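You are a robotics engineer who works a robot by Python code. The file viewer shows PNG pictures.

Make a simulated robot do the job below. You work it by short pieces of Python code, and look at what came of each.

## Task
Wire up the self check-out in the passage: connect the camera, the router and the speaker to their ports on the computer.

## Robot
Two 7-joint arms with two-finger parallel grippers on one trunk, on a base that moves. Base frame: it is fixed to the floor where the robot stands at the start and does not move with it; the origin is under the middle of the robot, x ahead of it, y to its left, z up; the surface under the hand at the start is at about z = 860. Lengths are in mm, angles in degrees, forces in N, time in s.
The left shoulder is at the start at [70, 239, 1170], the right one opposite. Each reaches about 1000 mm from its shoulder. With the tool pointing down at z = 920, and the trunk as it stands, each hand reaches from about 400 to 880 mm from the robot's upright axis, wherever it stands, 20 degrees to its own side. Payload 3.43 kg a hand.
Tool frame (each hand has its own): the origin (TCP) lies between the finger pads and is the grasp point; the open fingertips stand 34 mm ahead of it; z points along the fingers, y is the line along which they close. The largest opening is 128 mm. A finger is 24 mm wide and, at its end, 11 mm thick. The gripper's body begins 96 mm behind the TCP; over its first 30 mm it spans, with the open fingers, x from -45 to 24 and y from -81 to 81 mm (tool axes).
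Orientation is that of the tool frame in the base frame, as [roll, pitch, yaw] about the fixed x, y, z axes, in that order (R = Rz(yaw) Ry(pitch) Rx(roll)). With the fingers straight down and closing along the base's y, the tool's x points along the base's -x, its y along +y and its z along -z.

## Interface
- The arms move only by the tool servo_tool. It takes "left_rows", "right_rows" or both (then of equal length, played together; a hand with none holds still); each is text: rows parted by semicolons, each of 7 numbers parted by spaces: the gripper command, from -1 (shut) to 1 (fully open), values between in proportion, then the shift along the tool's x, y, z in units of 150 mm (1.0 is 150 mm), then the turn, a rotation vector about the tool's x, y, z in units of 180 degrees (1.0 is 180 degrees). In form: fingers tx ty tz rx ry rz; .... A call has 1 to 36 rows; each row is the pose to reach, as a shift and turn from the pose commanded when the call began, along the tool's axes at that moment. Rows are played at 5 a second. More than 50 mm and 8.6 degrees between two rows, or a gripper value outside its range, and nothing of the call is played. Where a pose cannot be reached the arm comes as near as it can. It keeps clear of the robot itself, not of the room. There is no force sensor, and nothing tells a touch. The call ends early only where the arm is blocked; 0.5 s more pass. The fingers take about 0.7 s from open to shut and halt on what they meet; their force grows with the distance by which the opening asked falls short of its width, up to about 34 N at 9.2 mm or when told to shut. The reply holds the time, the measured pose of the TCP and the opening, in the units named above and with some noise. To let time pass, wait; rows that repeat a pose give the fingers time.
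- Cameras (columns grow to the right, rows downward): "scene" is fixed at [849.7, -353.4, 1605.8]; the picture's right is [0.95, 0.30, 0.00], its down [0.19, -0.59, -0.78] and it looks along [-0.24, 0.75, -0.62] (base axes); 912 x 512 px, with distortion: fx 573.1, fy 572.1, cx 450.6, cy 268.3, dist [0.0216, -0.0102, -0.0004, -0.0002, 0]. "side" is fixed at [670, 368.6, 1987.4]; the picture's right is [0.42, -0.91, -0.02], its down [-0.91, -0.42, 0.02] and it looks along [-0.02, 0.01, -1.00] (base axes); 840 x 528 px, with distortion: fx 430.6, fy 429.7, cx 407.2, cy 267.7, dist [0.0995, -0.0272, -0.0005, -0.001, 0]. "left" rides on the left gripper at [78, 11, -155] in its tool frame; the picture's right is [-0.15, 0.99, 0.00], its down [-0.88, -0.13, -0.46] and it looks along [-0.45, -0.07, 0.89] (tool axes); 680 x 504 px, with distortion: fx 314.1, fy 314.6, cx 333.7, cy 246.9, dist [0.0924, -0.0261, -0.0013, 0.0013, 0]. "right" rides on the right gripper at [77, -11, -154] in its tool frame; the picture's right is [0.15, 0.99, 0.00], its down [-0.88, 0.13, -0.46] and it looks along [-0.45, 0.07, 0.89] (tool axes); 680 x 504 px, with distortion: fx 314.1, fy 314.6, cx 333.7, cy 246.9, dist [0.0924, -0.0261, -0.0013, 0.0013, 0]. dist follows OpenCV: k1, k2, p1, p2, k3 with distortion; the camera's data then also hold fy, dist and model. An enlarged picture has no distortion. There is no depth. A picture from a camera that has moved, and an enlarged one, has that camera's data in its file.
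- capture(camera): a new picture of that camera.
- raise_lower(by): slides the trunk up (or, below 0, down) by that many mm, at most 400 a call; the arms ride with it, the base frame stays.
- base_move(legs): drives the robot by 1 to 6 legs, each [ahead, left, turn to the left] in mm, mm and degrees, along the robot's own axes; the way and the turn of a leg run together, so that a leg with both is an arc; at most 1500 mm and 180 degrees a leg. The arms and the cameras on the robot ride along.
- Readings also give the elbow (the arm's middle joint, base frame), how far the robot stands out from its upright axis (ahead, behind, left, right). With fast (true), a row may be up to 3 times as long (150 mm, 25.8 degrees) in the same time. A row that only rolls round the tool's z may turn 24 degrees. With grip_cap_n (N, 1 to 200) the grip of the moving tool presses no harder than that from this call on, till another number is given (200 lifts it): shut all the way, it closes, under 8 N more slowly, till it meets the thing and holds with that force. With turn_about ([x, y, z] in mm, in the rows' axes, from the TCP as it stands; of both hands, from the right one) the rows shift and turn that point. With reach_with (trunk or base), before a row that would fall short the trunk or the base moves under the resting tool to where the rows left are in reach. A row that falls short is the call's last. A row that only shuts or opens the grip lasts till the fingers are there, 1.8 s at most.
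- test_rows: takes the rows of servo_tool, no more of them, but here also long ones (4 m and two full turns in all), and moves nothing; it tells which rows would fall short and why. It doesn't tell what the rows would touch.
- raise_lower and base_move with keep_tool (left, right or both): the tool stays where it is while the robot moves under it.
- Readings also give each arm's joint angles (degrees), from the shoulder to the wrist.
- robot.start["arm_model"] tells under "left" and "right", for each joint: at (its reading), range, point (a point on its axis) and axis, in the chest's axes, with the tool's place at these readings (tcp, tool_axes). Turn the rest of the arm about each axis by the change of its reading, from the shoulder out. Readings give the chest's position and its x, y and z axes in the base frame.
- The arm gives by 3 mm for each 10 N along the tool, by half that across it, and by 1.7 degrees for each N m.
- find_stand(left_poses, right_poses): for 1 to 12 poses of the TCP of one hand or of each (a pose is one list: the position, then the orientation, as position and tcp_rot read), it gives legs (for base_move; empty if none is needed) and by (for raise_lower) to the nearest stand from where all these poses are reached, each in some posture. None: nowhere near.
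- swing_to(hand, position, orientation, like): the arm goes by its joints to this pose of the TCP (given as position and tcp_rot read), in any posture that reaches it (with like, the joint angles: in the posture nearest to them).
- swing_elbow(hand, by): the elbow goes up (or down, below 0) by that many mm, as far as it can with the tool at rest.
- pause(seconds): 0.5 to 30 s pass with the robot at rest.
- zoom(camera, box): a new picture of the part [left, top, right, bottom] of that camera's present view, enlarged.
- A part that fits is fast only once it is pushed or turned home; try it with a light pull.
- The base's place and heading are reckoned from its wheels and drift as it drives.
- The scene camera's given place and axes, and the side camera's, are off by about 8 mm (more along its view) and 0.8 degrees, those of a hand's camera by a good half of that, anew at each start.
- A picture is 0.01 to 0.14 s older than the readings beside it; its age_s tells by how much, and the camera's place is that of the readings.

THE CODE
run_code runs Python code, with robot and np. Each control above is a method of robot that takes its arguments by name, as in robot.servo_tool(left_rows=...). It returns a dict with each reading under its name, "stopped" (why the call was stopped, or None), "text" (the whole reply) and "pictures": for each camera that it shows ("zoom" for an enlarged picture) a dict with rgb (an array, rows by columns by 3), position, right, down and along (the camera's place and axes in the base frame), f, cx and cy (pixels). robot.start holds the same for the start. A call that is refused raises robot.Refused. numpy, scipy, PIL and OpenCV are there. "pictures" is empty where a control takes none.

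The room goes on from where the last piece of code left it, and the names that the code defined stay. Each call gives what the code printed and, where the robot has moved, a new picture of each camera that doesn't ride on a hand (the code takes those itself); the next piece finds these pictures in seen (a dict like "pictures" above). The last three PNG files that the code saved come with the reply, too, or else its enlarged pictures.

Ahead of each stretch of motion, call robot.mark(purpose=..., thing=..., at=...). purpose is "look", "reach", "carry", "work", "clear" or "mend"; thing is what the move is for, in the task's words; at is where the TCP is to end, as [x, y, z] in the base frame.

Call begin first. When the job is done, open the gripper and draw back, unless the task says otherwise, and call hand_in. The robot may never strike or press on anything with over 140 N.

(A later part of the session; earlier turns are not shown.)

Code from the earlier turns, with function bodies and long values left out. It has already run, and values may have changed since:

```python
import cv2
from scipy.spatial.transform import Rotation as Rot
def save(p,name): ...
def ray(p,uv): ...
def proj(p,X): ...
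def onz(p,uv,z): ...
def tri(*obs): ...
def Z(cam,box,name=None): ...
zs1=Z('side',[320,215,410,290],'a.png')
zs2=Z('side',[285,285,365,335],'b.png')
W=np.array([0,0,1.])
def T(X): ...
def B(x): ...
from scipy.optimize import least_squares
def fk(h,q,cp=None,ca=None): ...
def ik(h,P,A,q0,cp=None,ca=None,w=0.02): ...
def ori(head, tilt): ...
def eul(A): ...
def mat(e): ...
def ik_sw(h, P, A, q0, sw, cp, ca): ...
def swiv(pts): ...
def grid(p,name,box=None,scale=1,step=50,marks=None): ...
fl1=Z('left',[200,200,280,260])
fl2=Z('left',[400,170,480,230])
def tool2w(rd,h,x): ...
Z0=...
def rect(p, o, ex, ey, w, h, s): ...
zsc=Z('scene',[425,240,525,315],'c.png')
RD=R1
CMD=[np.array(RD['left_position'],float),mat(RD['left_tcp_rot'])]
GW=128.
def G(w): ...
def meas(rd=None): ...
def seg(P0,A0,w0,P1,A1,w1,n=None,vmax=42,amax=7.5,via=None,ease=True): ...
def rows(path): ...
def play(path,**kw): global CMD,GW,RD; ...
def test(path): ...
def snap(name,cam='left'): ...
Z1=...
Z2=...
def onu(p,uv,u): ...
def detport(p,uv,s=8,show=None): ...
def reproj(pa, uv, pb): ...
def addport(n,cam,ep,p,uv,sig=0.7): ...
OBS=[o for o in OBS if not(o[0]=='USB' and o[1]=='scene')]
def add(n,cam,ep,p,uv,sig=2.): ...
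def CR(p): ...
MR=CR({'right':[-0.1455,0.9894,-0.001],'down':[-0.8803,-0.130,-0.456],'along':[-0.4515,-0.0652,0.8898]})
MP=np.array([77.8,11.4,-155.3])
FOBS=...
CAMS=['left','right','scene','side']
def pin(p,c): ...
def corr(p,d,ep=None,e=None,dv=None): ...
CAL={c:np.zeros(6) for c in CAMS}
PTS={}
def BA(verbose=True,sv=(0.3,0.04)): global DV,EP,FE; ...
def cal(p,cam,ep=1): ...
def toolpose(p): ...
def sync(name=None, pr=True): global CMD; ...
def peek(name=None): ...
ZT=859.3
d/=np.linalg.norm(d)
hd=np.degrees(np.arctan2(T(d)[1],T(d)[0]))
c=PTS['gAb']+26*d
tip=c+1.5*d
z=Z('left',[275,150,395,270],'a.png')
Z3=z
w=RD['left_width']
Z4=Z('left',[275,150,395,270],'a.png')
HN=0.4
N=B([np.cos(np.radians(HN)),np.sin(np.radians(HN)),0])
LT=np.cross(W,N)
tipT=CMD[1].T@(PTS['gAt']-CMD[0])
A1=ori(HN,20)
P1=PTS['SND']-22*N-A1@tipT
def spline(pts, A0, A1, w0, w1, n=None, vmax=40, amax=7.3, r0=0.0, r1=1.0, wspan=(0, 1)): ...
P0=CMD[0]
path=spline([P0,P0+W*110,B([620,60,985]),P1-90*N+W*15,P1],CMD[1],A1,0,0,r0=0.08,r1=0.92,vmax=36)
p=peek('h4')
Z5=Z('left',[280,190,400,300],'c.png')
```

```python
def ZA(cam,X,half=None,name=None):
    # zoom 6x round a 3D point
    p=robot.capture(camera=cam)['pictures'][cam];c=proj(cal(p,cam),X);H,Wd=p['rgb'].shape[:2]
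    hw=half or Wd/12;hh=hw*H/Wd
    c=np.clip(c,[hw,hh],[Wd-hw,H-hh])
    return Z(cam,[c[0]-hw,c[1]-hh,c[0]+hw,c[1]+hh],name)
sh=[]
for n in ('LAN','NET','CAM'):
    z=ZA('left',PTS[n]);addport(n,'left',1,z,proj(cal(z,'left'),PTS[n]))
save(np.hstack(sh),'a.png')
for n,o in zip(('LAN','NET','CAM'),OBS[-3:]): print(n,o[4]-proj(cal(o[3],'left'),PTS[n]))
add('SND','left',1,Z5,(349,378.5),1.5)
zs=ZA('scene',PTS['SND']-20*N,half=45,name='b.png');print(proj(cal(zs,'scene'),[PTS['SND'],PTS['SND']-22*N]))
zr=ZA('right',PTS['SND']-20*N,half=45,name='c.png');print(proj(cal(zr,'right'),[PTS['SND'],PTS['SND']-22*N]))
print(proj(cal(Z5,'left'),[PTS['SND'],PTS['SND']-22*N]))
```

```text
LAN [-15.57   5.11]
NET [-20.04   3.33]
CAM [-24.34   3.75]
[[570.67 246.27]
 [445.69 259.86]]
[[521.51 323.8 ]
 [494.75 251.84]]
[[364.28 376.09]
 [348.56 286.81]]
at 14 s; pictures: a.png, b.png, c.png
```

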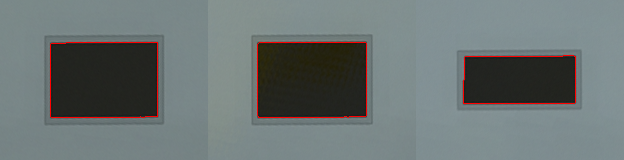

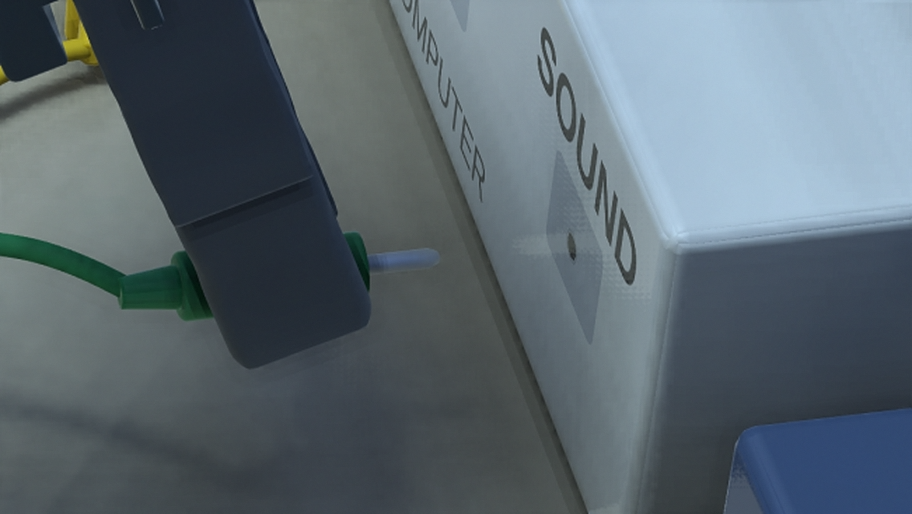

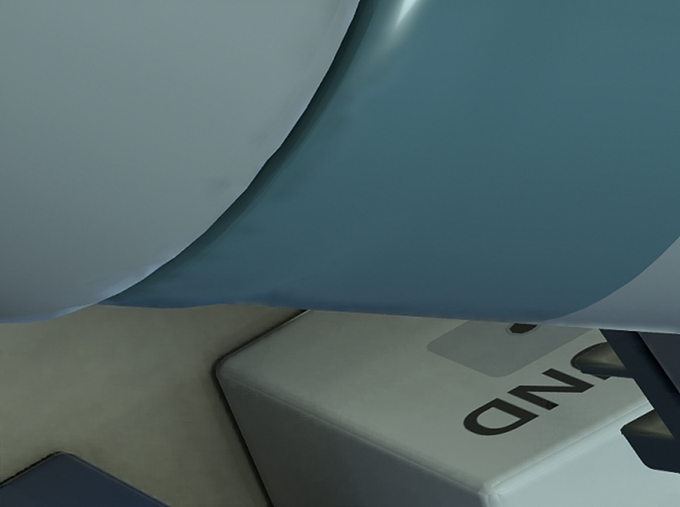

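```python
add('gAt','left',1,Z3,(358,431));add('gAb','left',1,Z3,(313,157),3);add('gBt','left',1,Z4,(598,401));add('gBb','left',1,Z4,(603,116),3)
BA(sv=(0.8,0.06))
def cal(p,cam,ep=1,usedv=True):
    dv=DV.get(tuple(p['position'])) if usedv else None
    o,R=corr(p,CAL[cam],ep,EP,dv);q=dict(p);q.update(position=o,right=R[:,0],down=R[:,1],along=R[:,2]);return q
def NT(x): return np.array([x@N,x@LT,x@W])
a,b=cal(Z5,'left'),cal(zs,'scene')
Pp,e1=tri((a,(349,378.5)),(b,(571.5,246.3)));Pt,e2=tri((a,(338,289)),(b,(440,257)));Pb,e3=tri((a,(287,-10)),(b,(122,293)))
print(T(Pp),e1,T(Pt),e2,NT(Pt-Pp),NT(Pt-Pb),e3)
zb_=Z('left',[305,175,375,255],'a.png');zc_=Z('left',[315,228,375,285],'b.png')
```

```text
left [-0.39 -0.36  2.01  0.11 -0.09  0.03] sd [0.46 0.46 0.82 0.12 0.11 0.09]
right [-0.9   2.03 -9.06  0.17  0.09 -0.58] sd [1.77 2.   1.76 0.15 0.15 0.12]
scene [-0.5   2.74  4.4  -0.4   0.45  0.76] sd [4.16 5.49 3.46 0.26 0.21 0.27]
side [ -0.    -1.45 -10.77  -0.14  -0.38   0.08] sd [7.32 7.6  3.69 0.38 0.38 0.16]
ep [-1.31  0.47 -0.03] fe [-0.27  0.77] cost 41.625868591089464 104
AUD [ 894.04 -268.83  904.6 ] [1.43 1.06 1.59]
CAM [891.54 160.85 904.64] [0.73 0.81 1.04]
LAN [ 892.96 -129.05  904.96] [1.14 0.86 1.27]
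NET [891.8   80.87 904.83] [0.84 0.79 1.11]
SND [892.13   0.74 904.97] [0.98 0.8  1.2 ]
USB [891.02 286.09 904.32] [0.7  0.85 1.01]
gAb [649.5  315.32 864.53] [0.48 0.71 1.1 ]
gAt [669.97 366.87 865.28] [0.49 0.76 1.03]
gBb [612.78 329.62 864.86] [0.49 0.7  1.08]
gBt [633.42 381.51 865.14] [0.5  0.75 1.03]
kAc [768.34 256.53 875.4 ] [0.6  0.75 1.11]
kBc [728.32 260.28 875.47] [0.56 0.72 1.13]
yAc [842.26 124.29 873.28] [0.8  0.83 1.22]
yBc [804.92 139.49 873.76] [0.74 0.79 1.21]
[] [[-0.1, -0.3], [0.2, -0.1], [-0.3, 0.5], [0.2, 0.4], [0.0, 0.0], [0.1, -0.1]]
  dv [ 354.  583. 1412.] [-0.23  0.09 -0.11  0.02  0.02 -0.03]
  dv [ 356.  581. 1413.] [ 0.27 -0.04 -0.13 -0.02 -0.02  0.03]
  dv [ 452.  448. 1015.] [ 0.32  0.23  0.28  0.01 -0.    0.  ]
  dv [ 452.  448. 1015.] [ 0.29  0.24  0.14  0.01 -0.   -0.  ]
  dv [ 456.  447. 1078.] [ 0.3  -0.91 -0.59 -0.01 -0.02 -0.  ]
  dv [ 498. -126. 1449.] [-0.19  0.   -0.31 -0.01  0.02 -0.  ]
  dv [ 507.   71. 1448.] [ 0.02 -0.01  0.95  0.01 -0.01  0.01]
  dv [ 635.  306. 1055.] [-0.78  0.39 -0.27  0.01  0.02  0.01]
[892.16   0.7  904.98] [0.13, 0.13] [869.33   1.37 905.36] [0.15, 0.15] [-22.82   0.83   0.37] [55.38 -0.54  0.89] [0.11, 0.11]
at 14 s; pictures: a.png, b.png
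```

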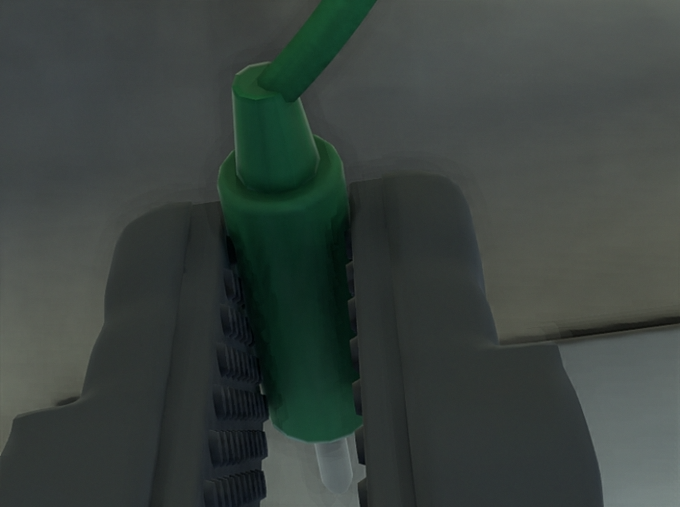

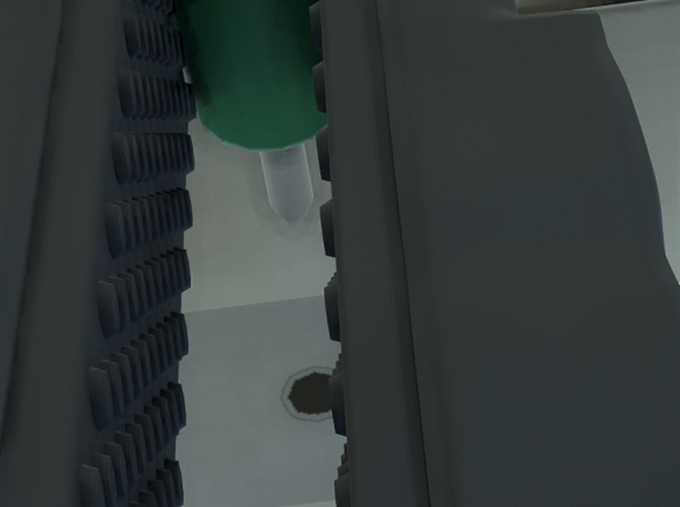

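```python
def mv(dn=0,dl=0,dz=0,w=None,n=None,rot=None,about=None,**kw):
    P1=CMD[0]+dn*N+dl*LT+dz*W;A1=CMD[1]
    if rot is not None:
        Rr=Rot.from_rotvec(np.radians(rot[0]*N+rot[1]*LT+rot[2]*W)).as_matrix();A1=Rr@A1
        P1=P1+(np.eye(3)-Rr)@(CMD[1]@about)
    return play(seg(*CMD,GW,P1,A1,GW if w is None else w,n=n),**kw)
robot.mark(purpose='carry',thing='speaker cable plug to the SOUND port',at=(CMD[0]+20*N).tolist())
mv(20,-0.9,-0.2,n=3)
p=peek('h5')
zh=Z('left',[315,215,375,272],'a.png');zs=ZA('scene',PTS['SND']-10*N,half=40,name='b.png')
```

```text
t 15.5 stopped None n 3 TCP(T) [849.83   0.37 935.  ] err(T) [-0.76 -0.95 -1.  ] rot err [0.09 0.   0.13] w 10.4
  elbow(T) [ 501.93 -212.09 1145.2 ] q [86.9, -6.5, 87.4, 98.5, -72.9, -78.3, -45.5] chest z 1166.5
cam-pose minus cmd (T) [ 0.06 -1.44 -0.17] [0.08 0.01 0.16]
at 15 s; pictures: scene, side, a.png, b.png
```

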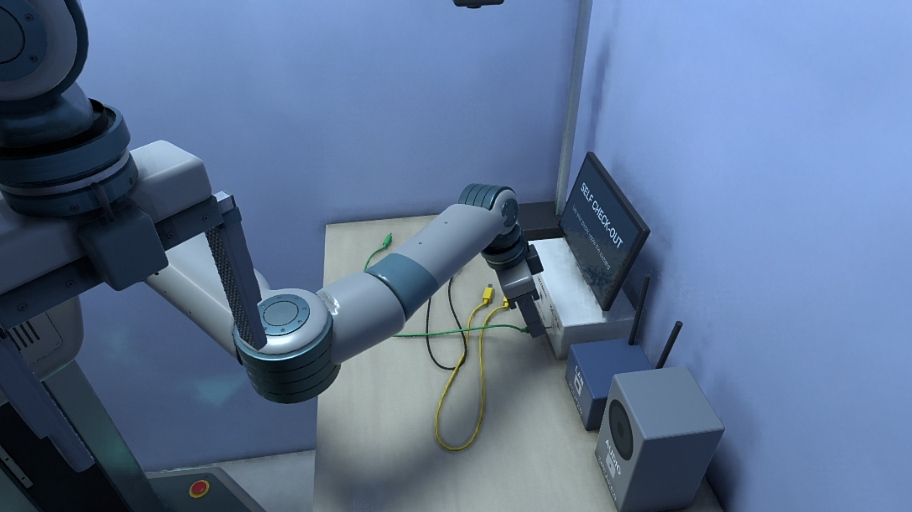

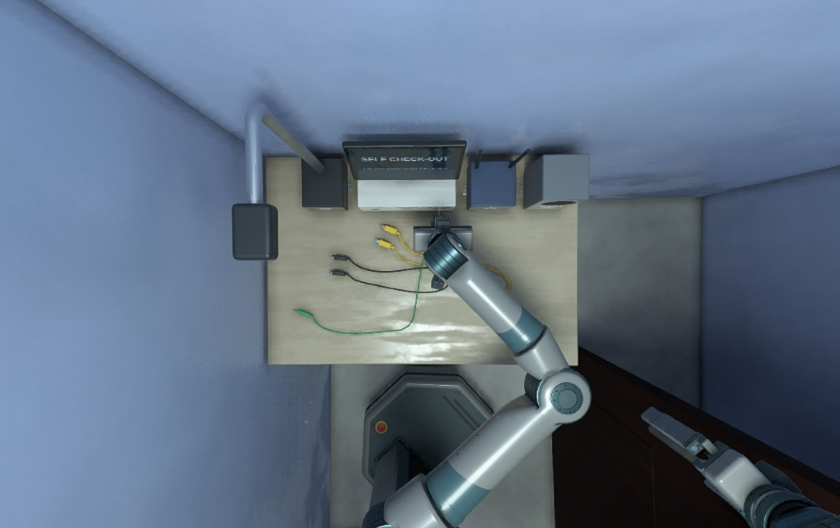

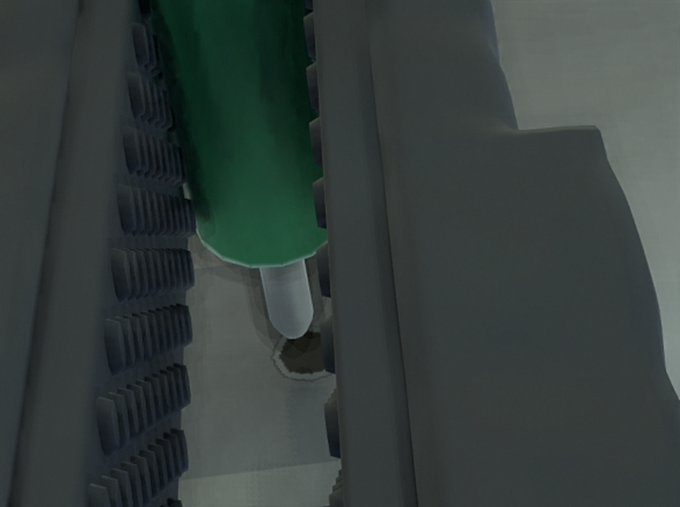

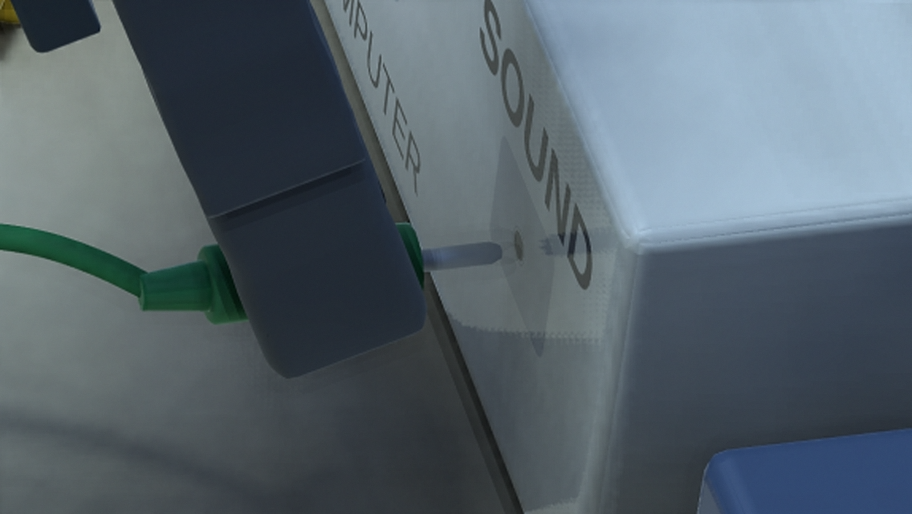

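```python
def rel(zh,zs,hp,ht,sp,st,cam2='scene'):
    a,b=cal(zh,'left'),cal(zs,cam2)
    Pp,e1=tri((a,hp),(b,sp))
    def J(p): return np.array([(proj(p,Pp+.5*d)-proj(p,Pp-.5*d)) for d in (N,LT,W)]).T
    Ja,Jb=J(a),J(b);A=np.vstack([Ja,Jb]);y=np.r_[np.array(ht)-hp,np.array(st)-sp]
    x=np.linalg.lstsq(A,y,rcond=None)[0]
    print('port',T(Pp),e1,'tip-port (N,L,Z)',x,'res px',A@x-y);return x
def crop(p,c,r=60,s=5,marks=None):
    x0,y0=int(c[0])-r,int(c[1])-r
    im=np.pad(p['rgb'],((r,r),(r,r),(0,0)))[y0+r:y0+3*r,x0+r:x0+3*r].astype(np.float32)
    lo,hi=np.percentile(im,[0.5,99.5]);im=np.clip((im-lo)/(hi-lo)*255,0,255).astype(np.uint8)
    im=cv2.resize(im,None,fx=s,fy=s,interpolation=cv2.INTER_CUBIC)
    if marks is not None:
        for m in np.array(marks,float).reshape(-1,2):
            cc=((m-[x0,y0]+.5)*s-.5);cv2.circle(im,tuple((cc*16).round().astype(int)),32,(255,0,0),-1,cv2.LINE_AA,4)
    return im
hp,ht,sp,st=(308,353),(294,333),(518.5,246),(502,251.5)
save(np.hstack([crop(zh,hp,marks=[hp,ht]),crop(zs,sp,marks=[sp,st])]),'a.png')
rel(zh,zs,hp,ht,sp,st)
```

```text
port [892.45   0.94 904.9 ] [0.23, 0.23] tip-port (N,L,Z) [-2.78 -0.82  0.14] res px [-0.15 -0.23  0.28 -0.44]
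at 15 s; pictures: a.png
```

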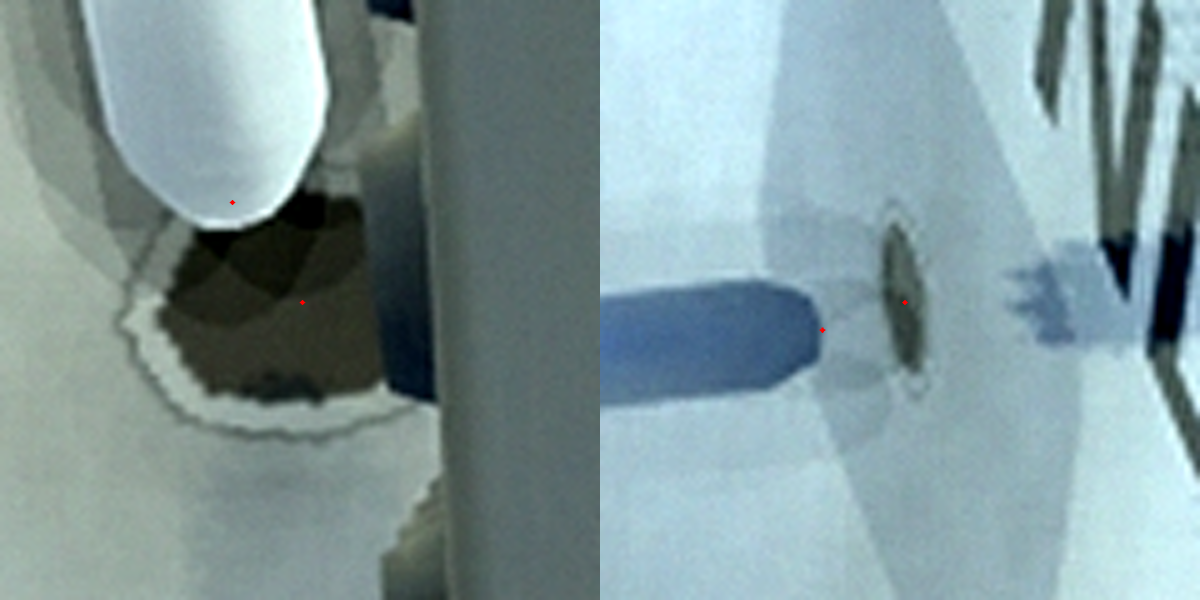

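```python
def pathN(steps,w=None):
    return [(CMD[0]+a*N+b*LT+c*W,CMD[1],GW if w is None else w) for a,b,c in steps]
robot.mark(purpose='work',thing='speaker cable plug into the SOUND port',at=(CMD[0]+19.5*N).tolist())
play(pathN([(1,.6,-.1),(4,.6,-.1),(8,.6,-.1),(12.5,.6,-.1),(16.5,.6,-.1),(19.5,.6,-.1)]))
p=peek('h6')
zh=Z('left',[305,175,375,255],'a.png');zs=ZA('scene',PTS['SND']-10*N,half=40,name='b.png')
```

```text
t 17.1 stopped None n 6 TCP(T) [867.75   1.01 933.7 ] err(T) [-2.34 -1.04 -2.2 ] rot err [-0.19  0.7  -0.07] w 10.4
  elbow(T) [ 516.73 -197.45 1145.8 ] q [87.0, -4.0, 87.3, 93.8, -73.7, -78.6, -43.5] chest z 1167.3
cam-pose minus cmd (T) [-1.52 -0.52 -0.79] [-0.26  0.83 -0.15]
at 17 s; pictures: scene, side, a.png, b.png
```

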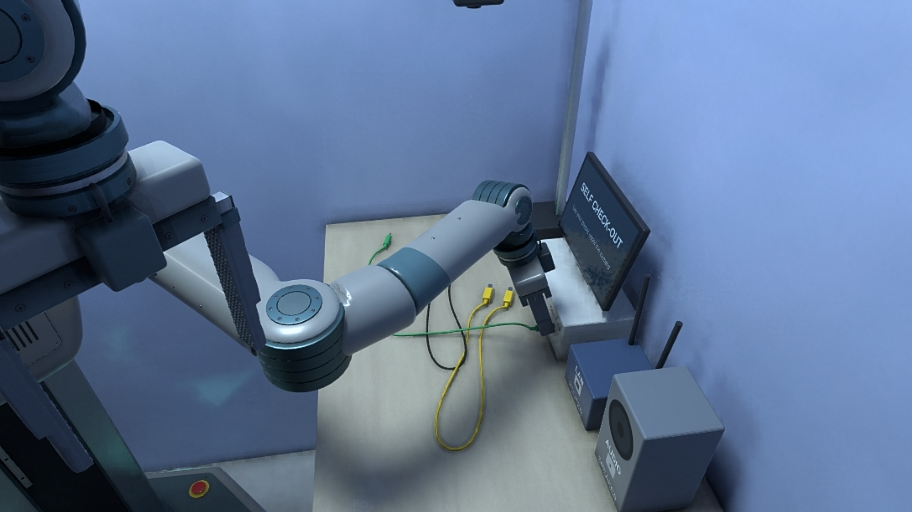

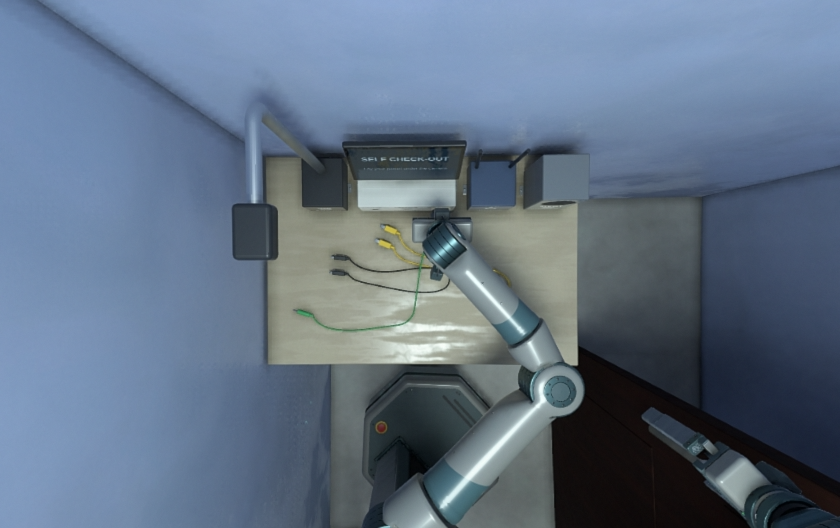

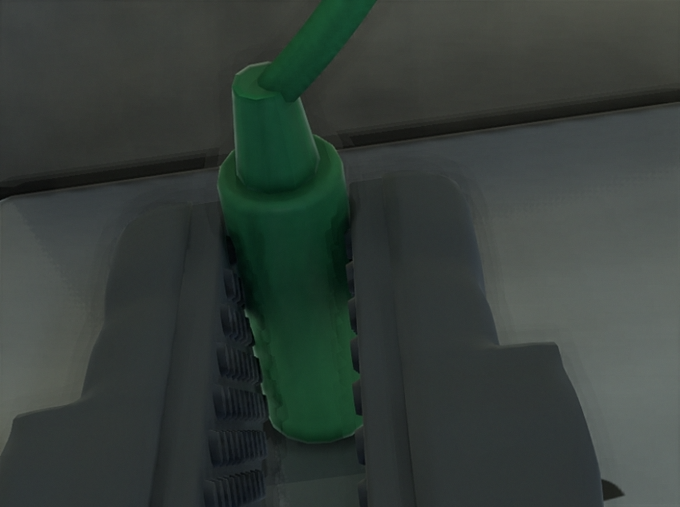

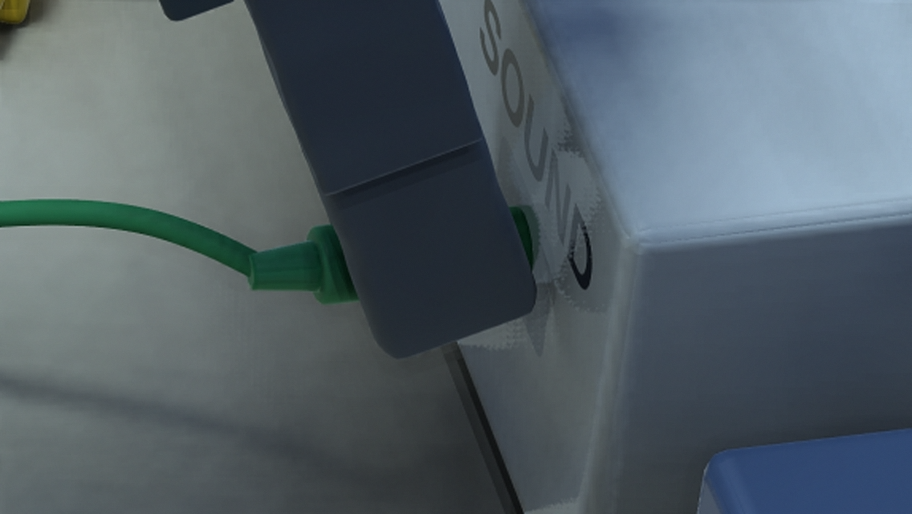

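```python
def track(p0,p1,box,X):
    # shift of the patch box from p0 to p1, as mm along N
    x0,y0,x1,y1=box;a=cv2.GaussianBlur(p0['rgb'].astype(np.float32),(0,0),1);b=cv2.GaussianBlur(p1['rgb'].astype(np.float32),(0,0),1)
    m=cv2.matchTemplate(b,a[y0:y1,x0:x1],cv2.TM_CCOEFF_NORMED);_,v,_,(x,y)=cv2.minMaxLoc(m)
    sx=(m[y,x-1]-m[y,x+1])/(2*(m[y,x-1]-2*m[y,x]+m[y,x+1]));sy=(m[y-1,x]-m[y+1,x])/(2*(m[y-1,x]-2*m[y,x]+m[y+1,x]))
    d=np.array([x+sx-x0,y+sy-y0]);c=cal(p0,'scene');j=proj(c,X+N)-proj(c,X)
    return 'along %.2f mm, across %.2f mm, match %.2f'%(d@j/(j@j),(j[0]*d[1]-j[1]*d[0])/(j@j),v)
zs_0=zs
play(pathN([(1,0,0),(2,0,0)]));peek()
zs_1=ZA('scene',PTS['SND']-10*N,half=40,name='a.png')
print('plug',track(zs_0,zs_1,(255,225,325,305),PTS['SND']-35*N),'finger',track(zs_0,zs_1,(360,315,450,370),PTS['SND']-20*N))
```

```text
t 17.6 stopped None n 2 TCP(T) [867.84   0.97 933.8 ] err(T) [-4.24 -1.1  -2.1 ] rot err [-0.19  0.9  -0.07] w 10.4
  elbow(T) [ 519.18 -199.79 1148.1 ] q [87.0, -4.0, 87.3, 93.7, -73.8, -78.6, -43.3] chest z 1167.2
cam-pose minus cmd (T) [-3.26 -1.33  0.01] [-0.17  0.87 -0.17]
plug along 0.01 mm, across -0.04 mm, match 1.00 finger along 0.03 mm, across -0.02 mm, match 1.00
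at 18 s; pictures: scene, side, a.png
```

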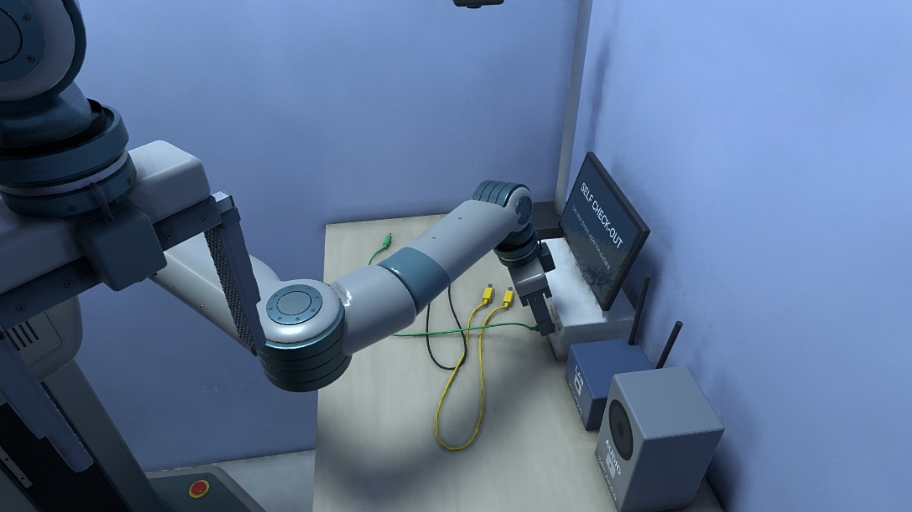

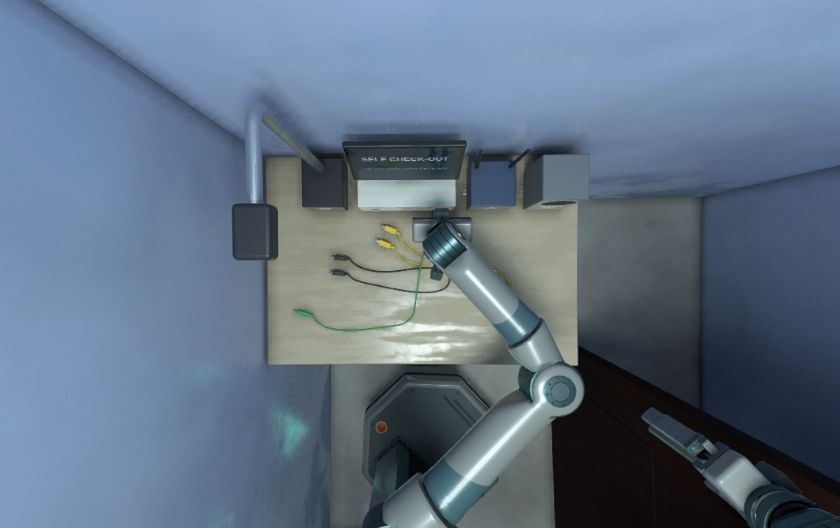

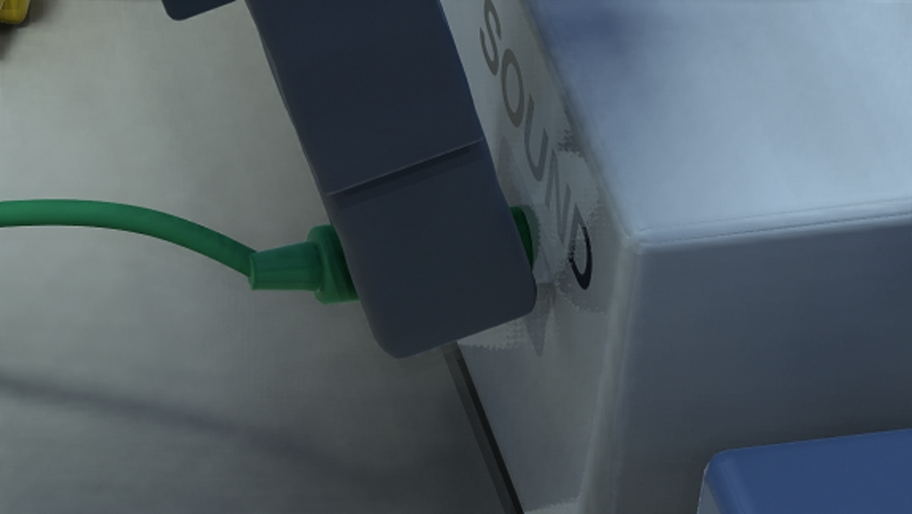

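```python
play(pathN([(-3,0,0),(-4.9,0,0)]));peek()
zs_2=ZA('scene',PTS['SND']-10*N,half=40)
print('plug',track(zs_0,zs_2,(255,225,325,305),PTS['SND']-35*N),'finger',track(zs_0,zs_2,(360,315,450,370),PTS['SND']-20*N))
```

```text
t 18.2 stopped None n 2 TCP(T) [867.53   1.01 933.5 ] err(T) [ 0.34 -1.03 -2.4 ] rot err [-0.28  0.3  -0.2 ] w 10.4
  elbow(T) [ 518.31 -199.28 1147.9 ] q [87.0, -4.4, 87.3, 94.6, -73.2, -78.4, -43.9] chest z 1167.3
cam-pose minus cmd (T) [ 0.47 -1.79 -0.44] [-0.24  0.3  -0.17]
plug along -0.02 mm, across 0.19 mm, match 1.00 finger along 0.01 mm, across 0.08 mm, match 1.00
at 18 s; pictures: scene, side, 104_zoom.png
```

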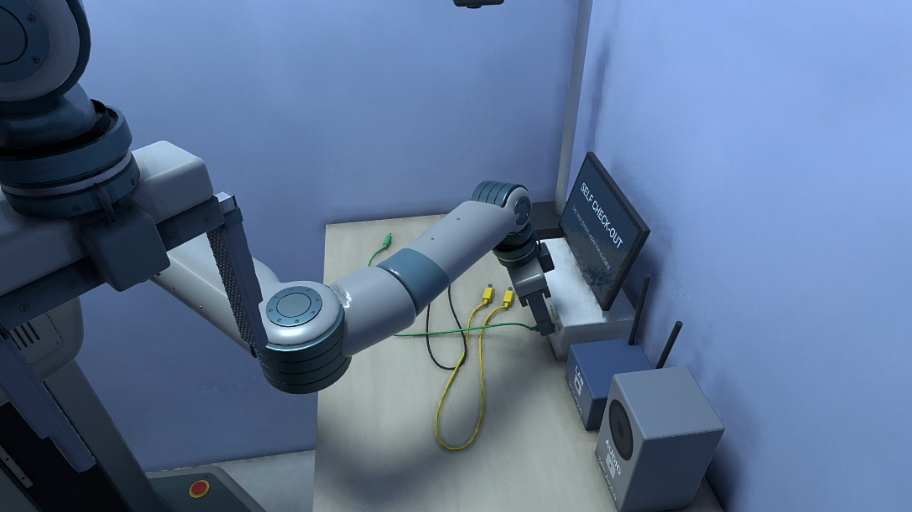

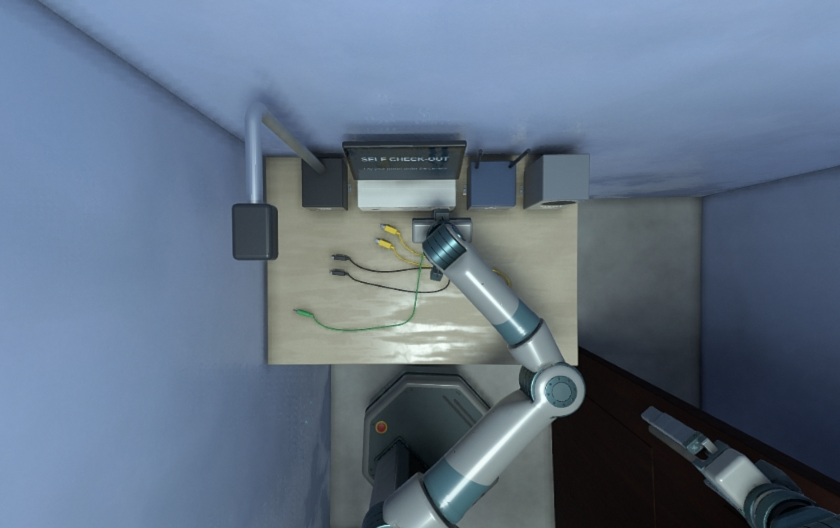

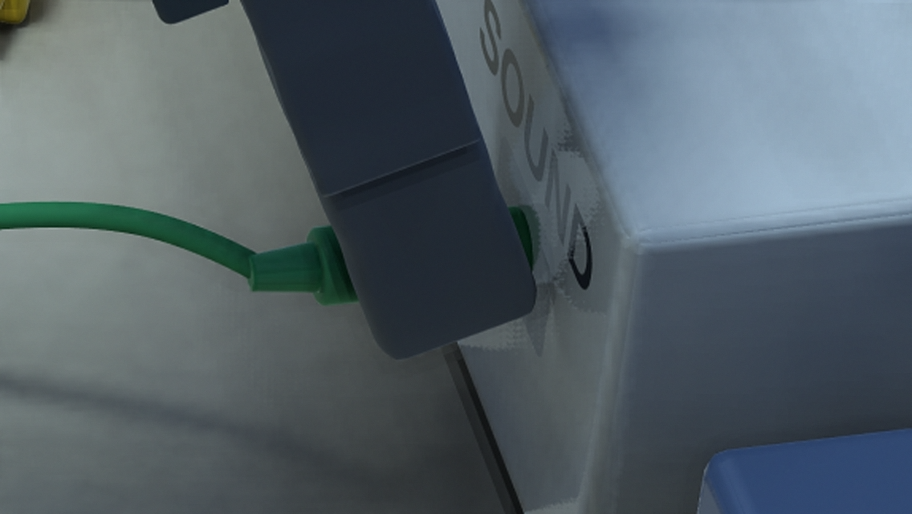

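```python
play(pathN([(-0.7,0,0)]));peek()
zs_2=ZA('scene',PTS['SND']-10*N,half=40)
print('plug',track(zs_0,zs_2,(255,225,325,305),PTS['SND']-35*N),'finger',track(zs_0,zs_2,(360,315,450,370),PTS['SND']-20*N))
zg=ZA('side',(PTS['gBt']+PTS['gBb'])/2,half=50,name='a.png');print(proj(cal(zg,'side'),[PTS['gBt'],PTS['gBb']]))
```

```text
t 18.5 stopped None n 1 TCP(T) [867.53   1.01 933.4 ] err(T) [ 1.04 -1.02 -2.5 ] rot err [-0.19  0.2  -0.17] w 10.4
  elbow(T) [ 515.31 -202.2  1145.2 ] q [87.0, -4.4, 87.3, 94.8, -73.1, -78.4, -44.1] chest z 1167.3
cam-pose minus cmd (T) [ 1.14 -1.83 -0.43] [-0.24  0.2  -0.18]
plug along -0.08 mm, across 0.26 mm, match 1.00 finger along 0.01 mm, across 0.12 mm, match 1.00
[[334.85 230.89]
 [497.61 296.37]]
at 19 s; pictures: scene, side, a.png
```

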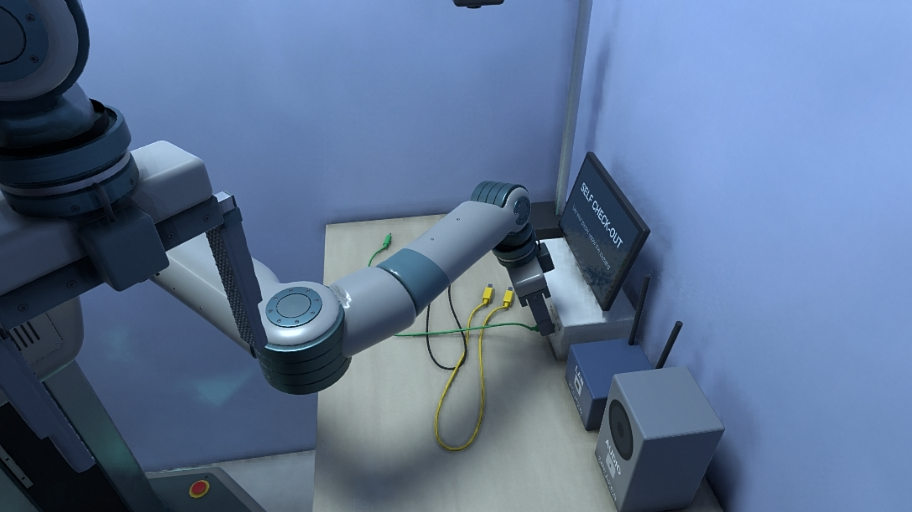

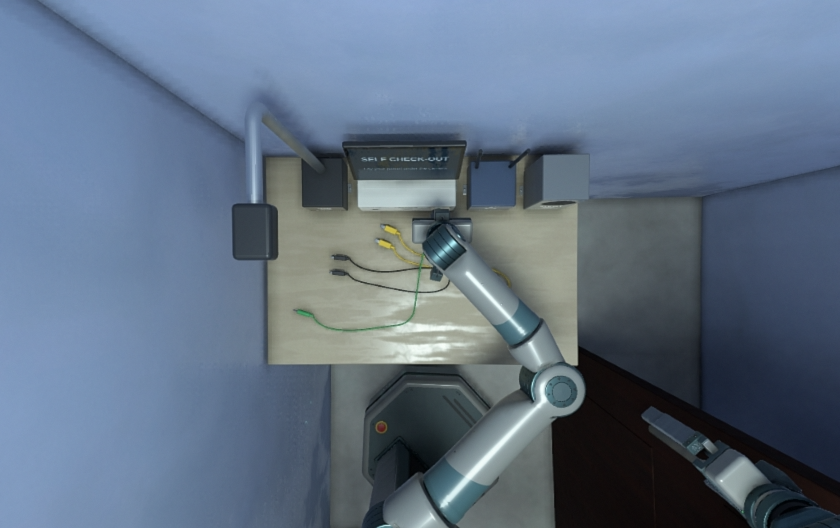

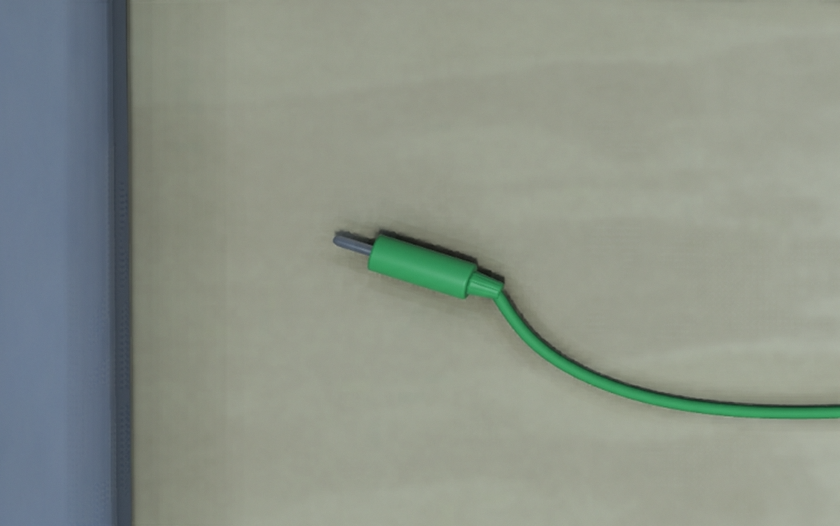

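```python
ZT=858.3;DZ=1.1   # table height; commanded z lies about DZ above the true one
c_=cal(zg,'side');t_=onz(c_,(334,238),865.2);b_=onz(c_,(501,288),865.2)
d=t_-b_;print(np.linalg.norm(d));d/=np.linalg.norm(d);hd=np.degrees(np.arctan2(T(d)[1],T(d)[0]));c=(t_+b_)/2-2*d;print(hd,T(c))
A1=ori(hd,20);tip=c+1.5*d;tip[2]=ZT+DZ+1.5+12*np.sin(np.radians(20));P1=tip-34*A1[:,2]
P0=CMD[0]
robot.mark(purpose='clear',thing='speaker cable plug in the SOUND port',at=(P0+W*30-N*8).tolist())
play([(P0,CMD[1],30)])
P0=CMD[0]
path=spline([P0,P0+W*70-N*10,B([720,120,1010]),P1+W*130,P1+W*60,P1],CMD[1],A1,30,30,r0=0.1,r1=0.85,vmax=40)
test(path)
robot.mark(purpose='reach',thing='speaker cable, second plug',at=P1.tolist())
play(path)
p=peek('h7');z=Z('left',[275,150,395,270],'a.png')
zs_3=ZA('scene',PTS['SND']-10*N,half=40,name='b.png')
print('plug',track(zs_0,zs_3,(255,225,325,305),PTS['SND']-35*N))
```

```text
55.57904663641159
73.62412386418303 [622.77 353.19 865.2 ]
t 19.3 stopped None n 1 TCP(T) [867.02   3.   934.7 ] err(T) [ 0.53  0.97 -1.2 ] rot err [-0.28  0.2  -0.1 ] w 29.7
  elbow(T) [ 515.82 -199.9  1147.  ] q [87.0, -4.4, 87.2, 94.8, -73.2, -78.5, -44.1] chest z 1167.3
every row is in reach
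t 23.2 stopped None n 18 TCP(T) [621.32 343.35 896.8 ] err(T) [ 1.41 -0.12 -0.15] rot err [0.15 0.15 0.14] w 29.7
  elbow(T) [ 609.11  -69.06 1106.6 ] q [82.2, 17.0, 95.0, 127.5, -74.1, -74.1, -24.9] chest z 1167.0
cam-pose minus cmd (T) [ 0.64  0.27 -0.34] [0.08 0.16 0.12]
plug along 12.05 mm, across 30.86 mm, match 0.85
at 23 s; pictures: scene, side, a.png, b.png
```

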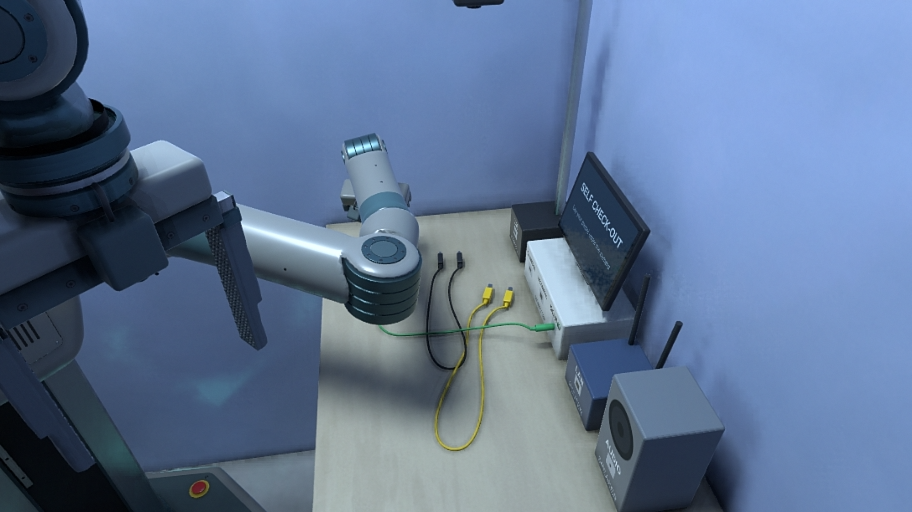

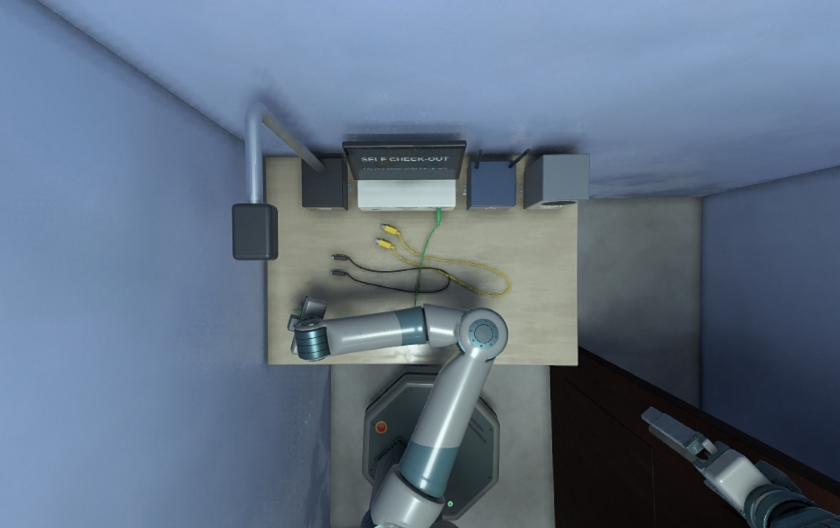

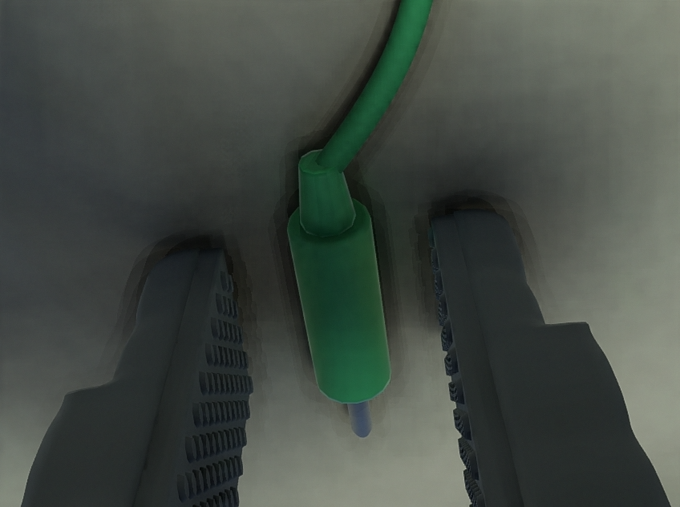

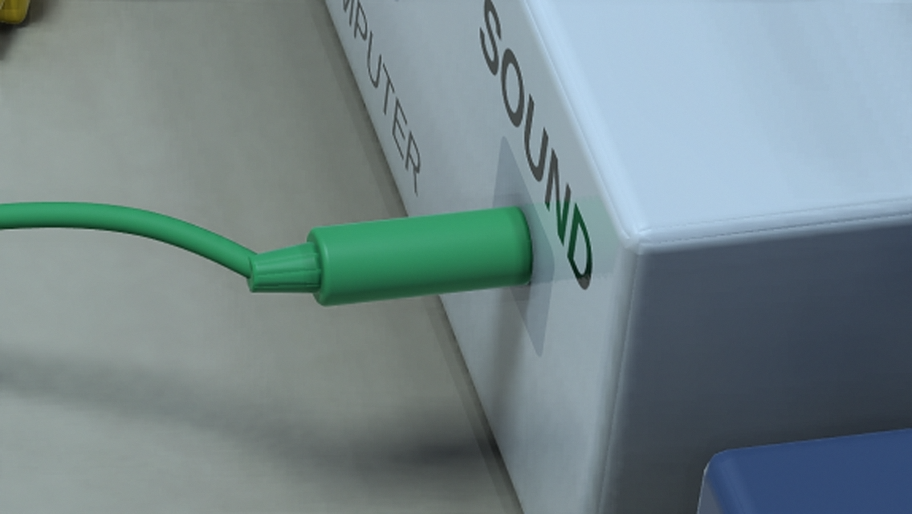

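```python
robot.mark(purpose='reach',thing='speaker cable, second plug',at=CMD[0].tolist())
play([(CMD[0],CMD[1],0)])
assert 9<RD['left_width']<14
tipT=CMD[1].T@(t_+W*DZ-CMD[0]);tipT[1]=0;print(tipT)
A1=ori(HN,20);P1=PTS['AUD']+W*0.7-8*N-A1@tipT;P0=CMD[0]
path=spline([P0,P0+W*110,B([600,0,1000]),B([700,-269,960]),P1-70*N+W*3,P1],CMD[1],A1,0,0,r0=0.06,r1=0.85,vmax=38)
test(path)
robot.mark(purpose='carry',thing='speaker cable plug to the AUDIO port of the speaker',at=P1.tolist())
play(path)
p=peek('h8');zh=Z('left',[315,215,375,272],'a.png');zs=ZA('scene',PTS['AUD']-10*N,half=40,name='b.png')
```

```text
t 23.8 stopped None n 1 TCP(T) [620.11 343.36 896.6 ] err(T) [ 0.2  -0.11 -0.35] rot err [0.12 0.06 0.21] w 10.5
  elbow(T) [ 608.94  -70.85 1110.9 ] q [82.2, 17.0, 95.1, 127.5, -73.9, -74.1, -24.9] chest z 1167.0
[-27.03   0.    42.46]
every row is in reach
t 30.5 stopped None n 26 TCP(T) [ 846.61 -269.79  936.2 ] err(T) [ 0.48 -0.63  0.25] rot err [ 0.  -0.  -0.1] w 10.5
  elbow(T) [ 458.11 -214.43 1022.3 ] q [66.4, -9.9, 43.2, 72.0, -51.9, -97.8, 5.0] chest z 1169.8
cam-pose minus cmd (T) [ 1.44 -1.95 -0.34] [ 0.03  0.03 -0.17]
at 31 s; pictures: scene, side, a.png, b.png
```

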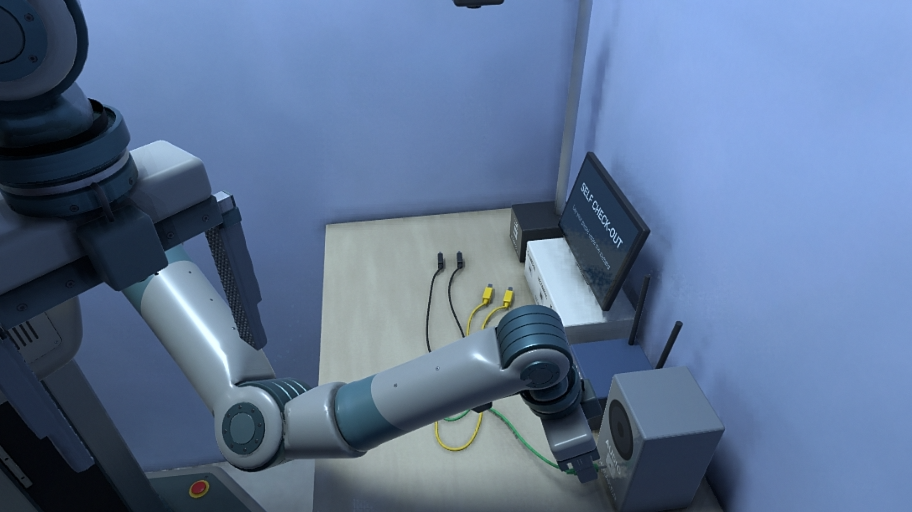

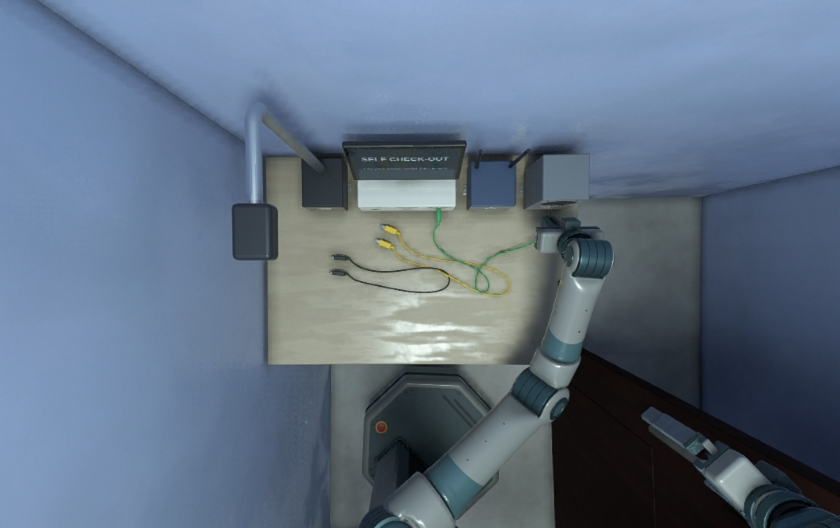

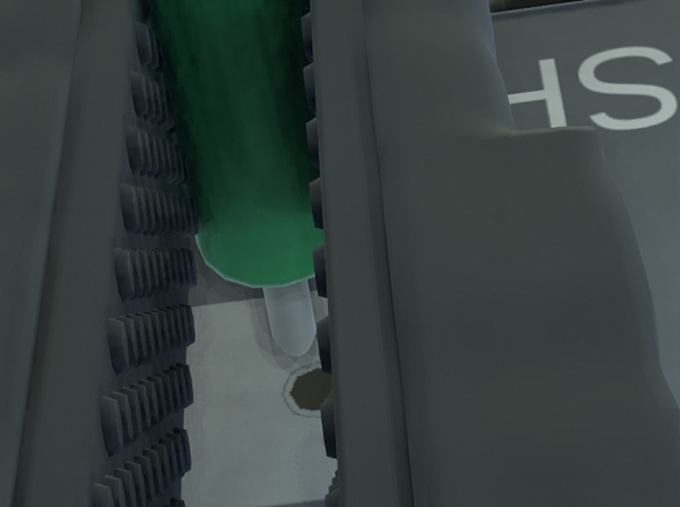

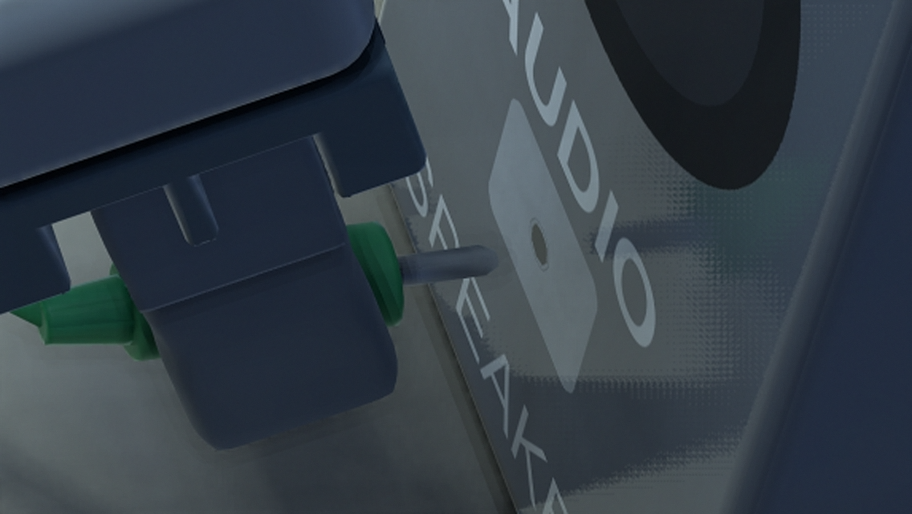

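```python
hp,ht,sp,st=(316,389),(299,350.5),(539.5,244),(498,259.5)
save(np.hstack([crop(zh,hp,marks=[hp,ht]),crop(zs,(520,250),marks=[sp,st])]),'a.png')
x=rel(zh,zs,hp,ht,sp,st)
zb_=Z('left',[305,175,375,255],'b.png')
```

```text
port [ 893.46 -269.83  905.67] [0.37, 0.37] tip-port (N,L,Z) [-5.29 -0.89  0.07] res px [-1.8  -1.72  1.59 -3.24]
at 31 s; pictures: a.png, b.png
```

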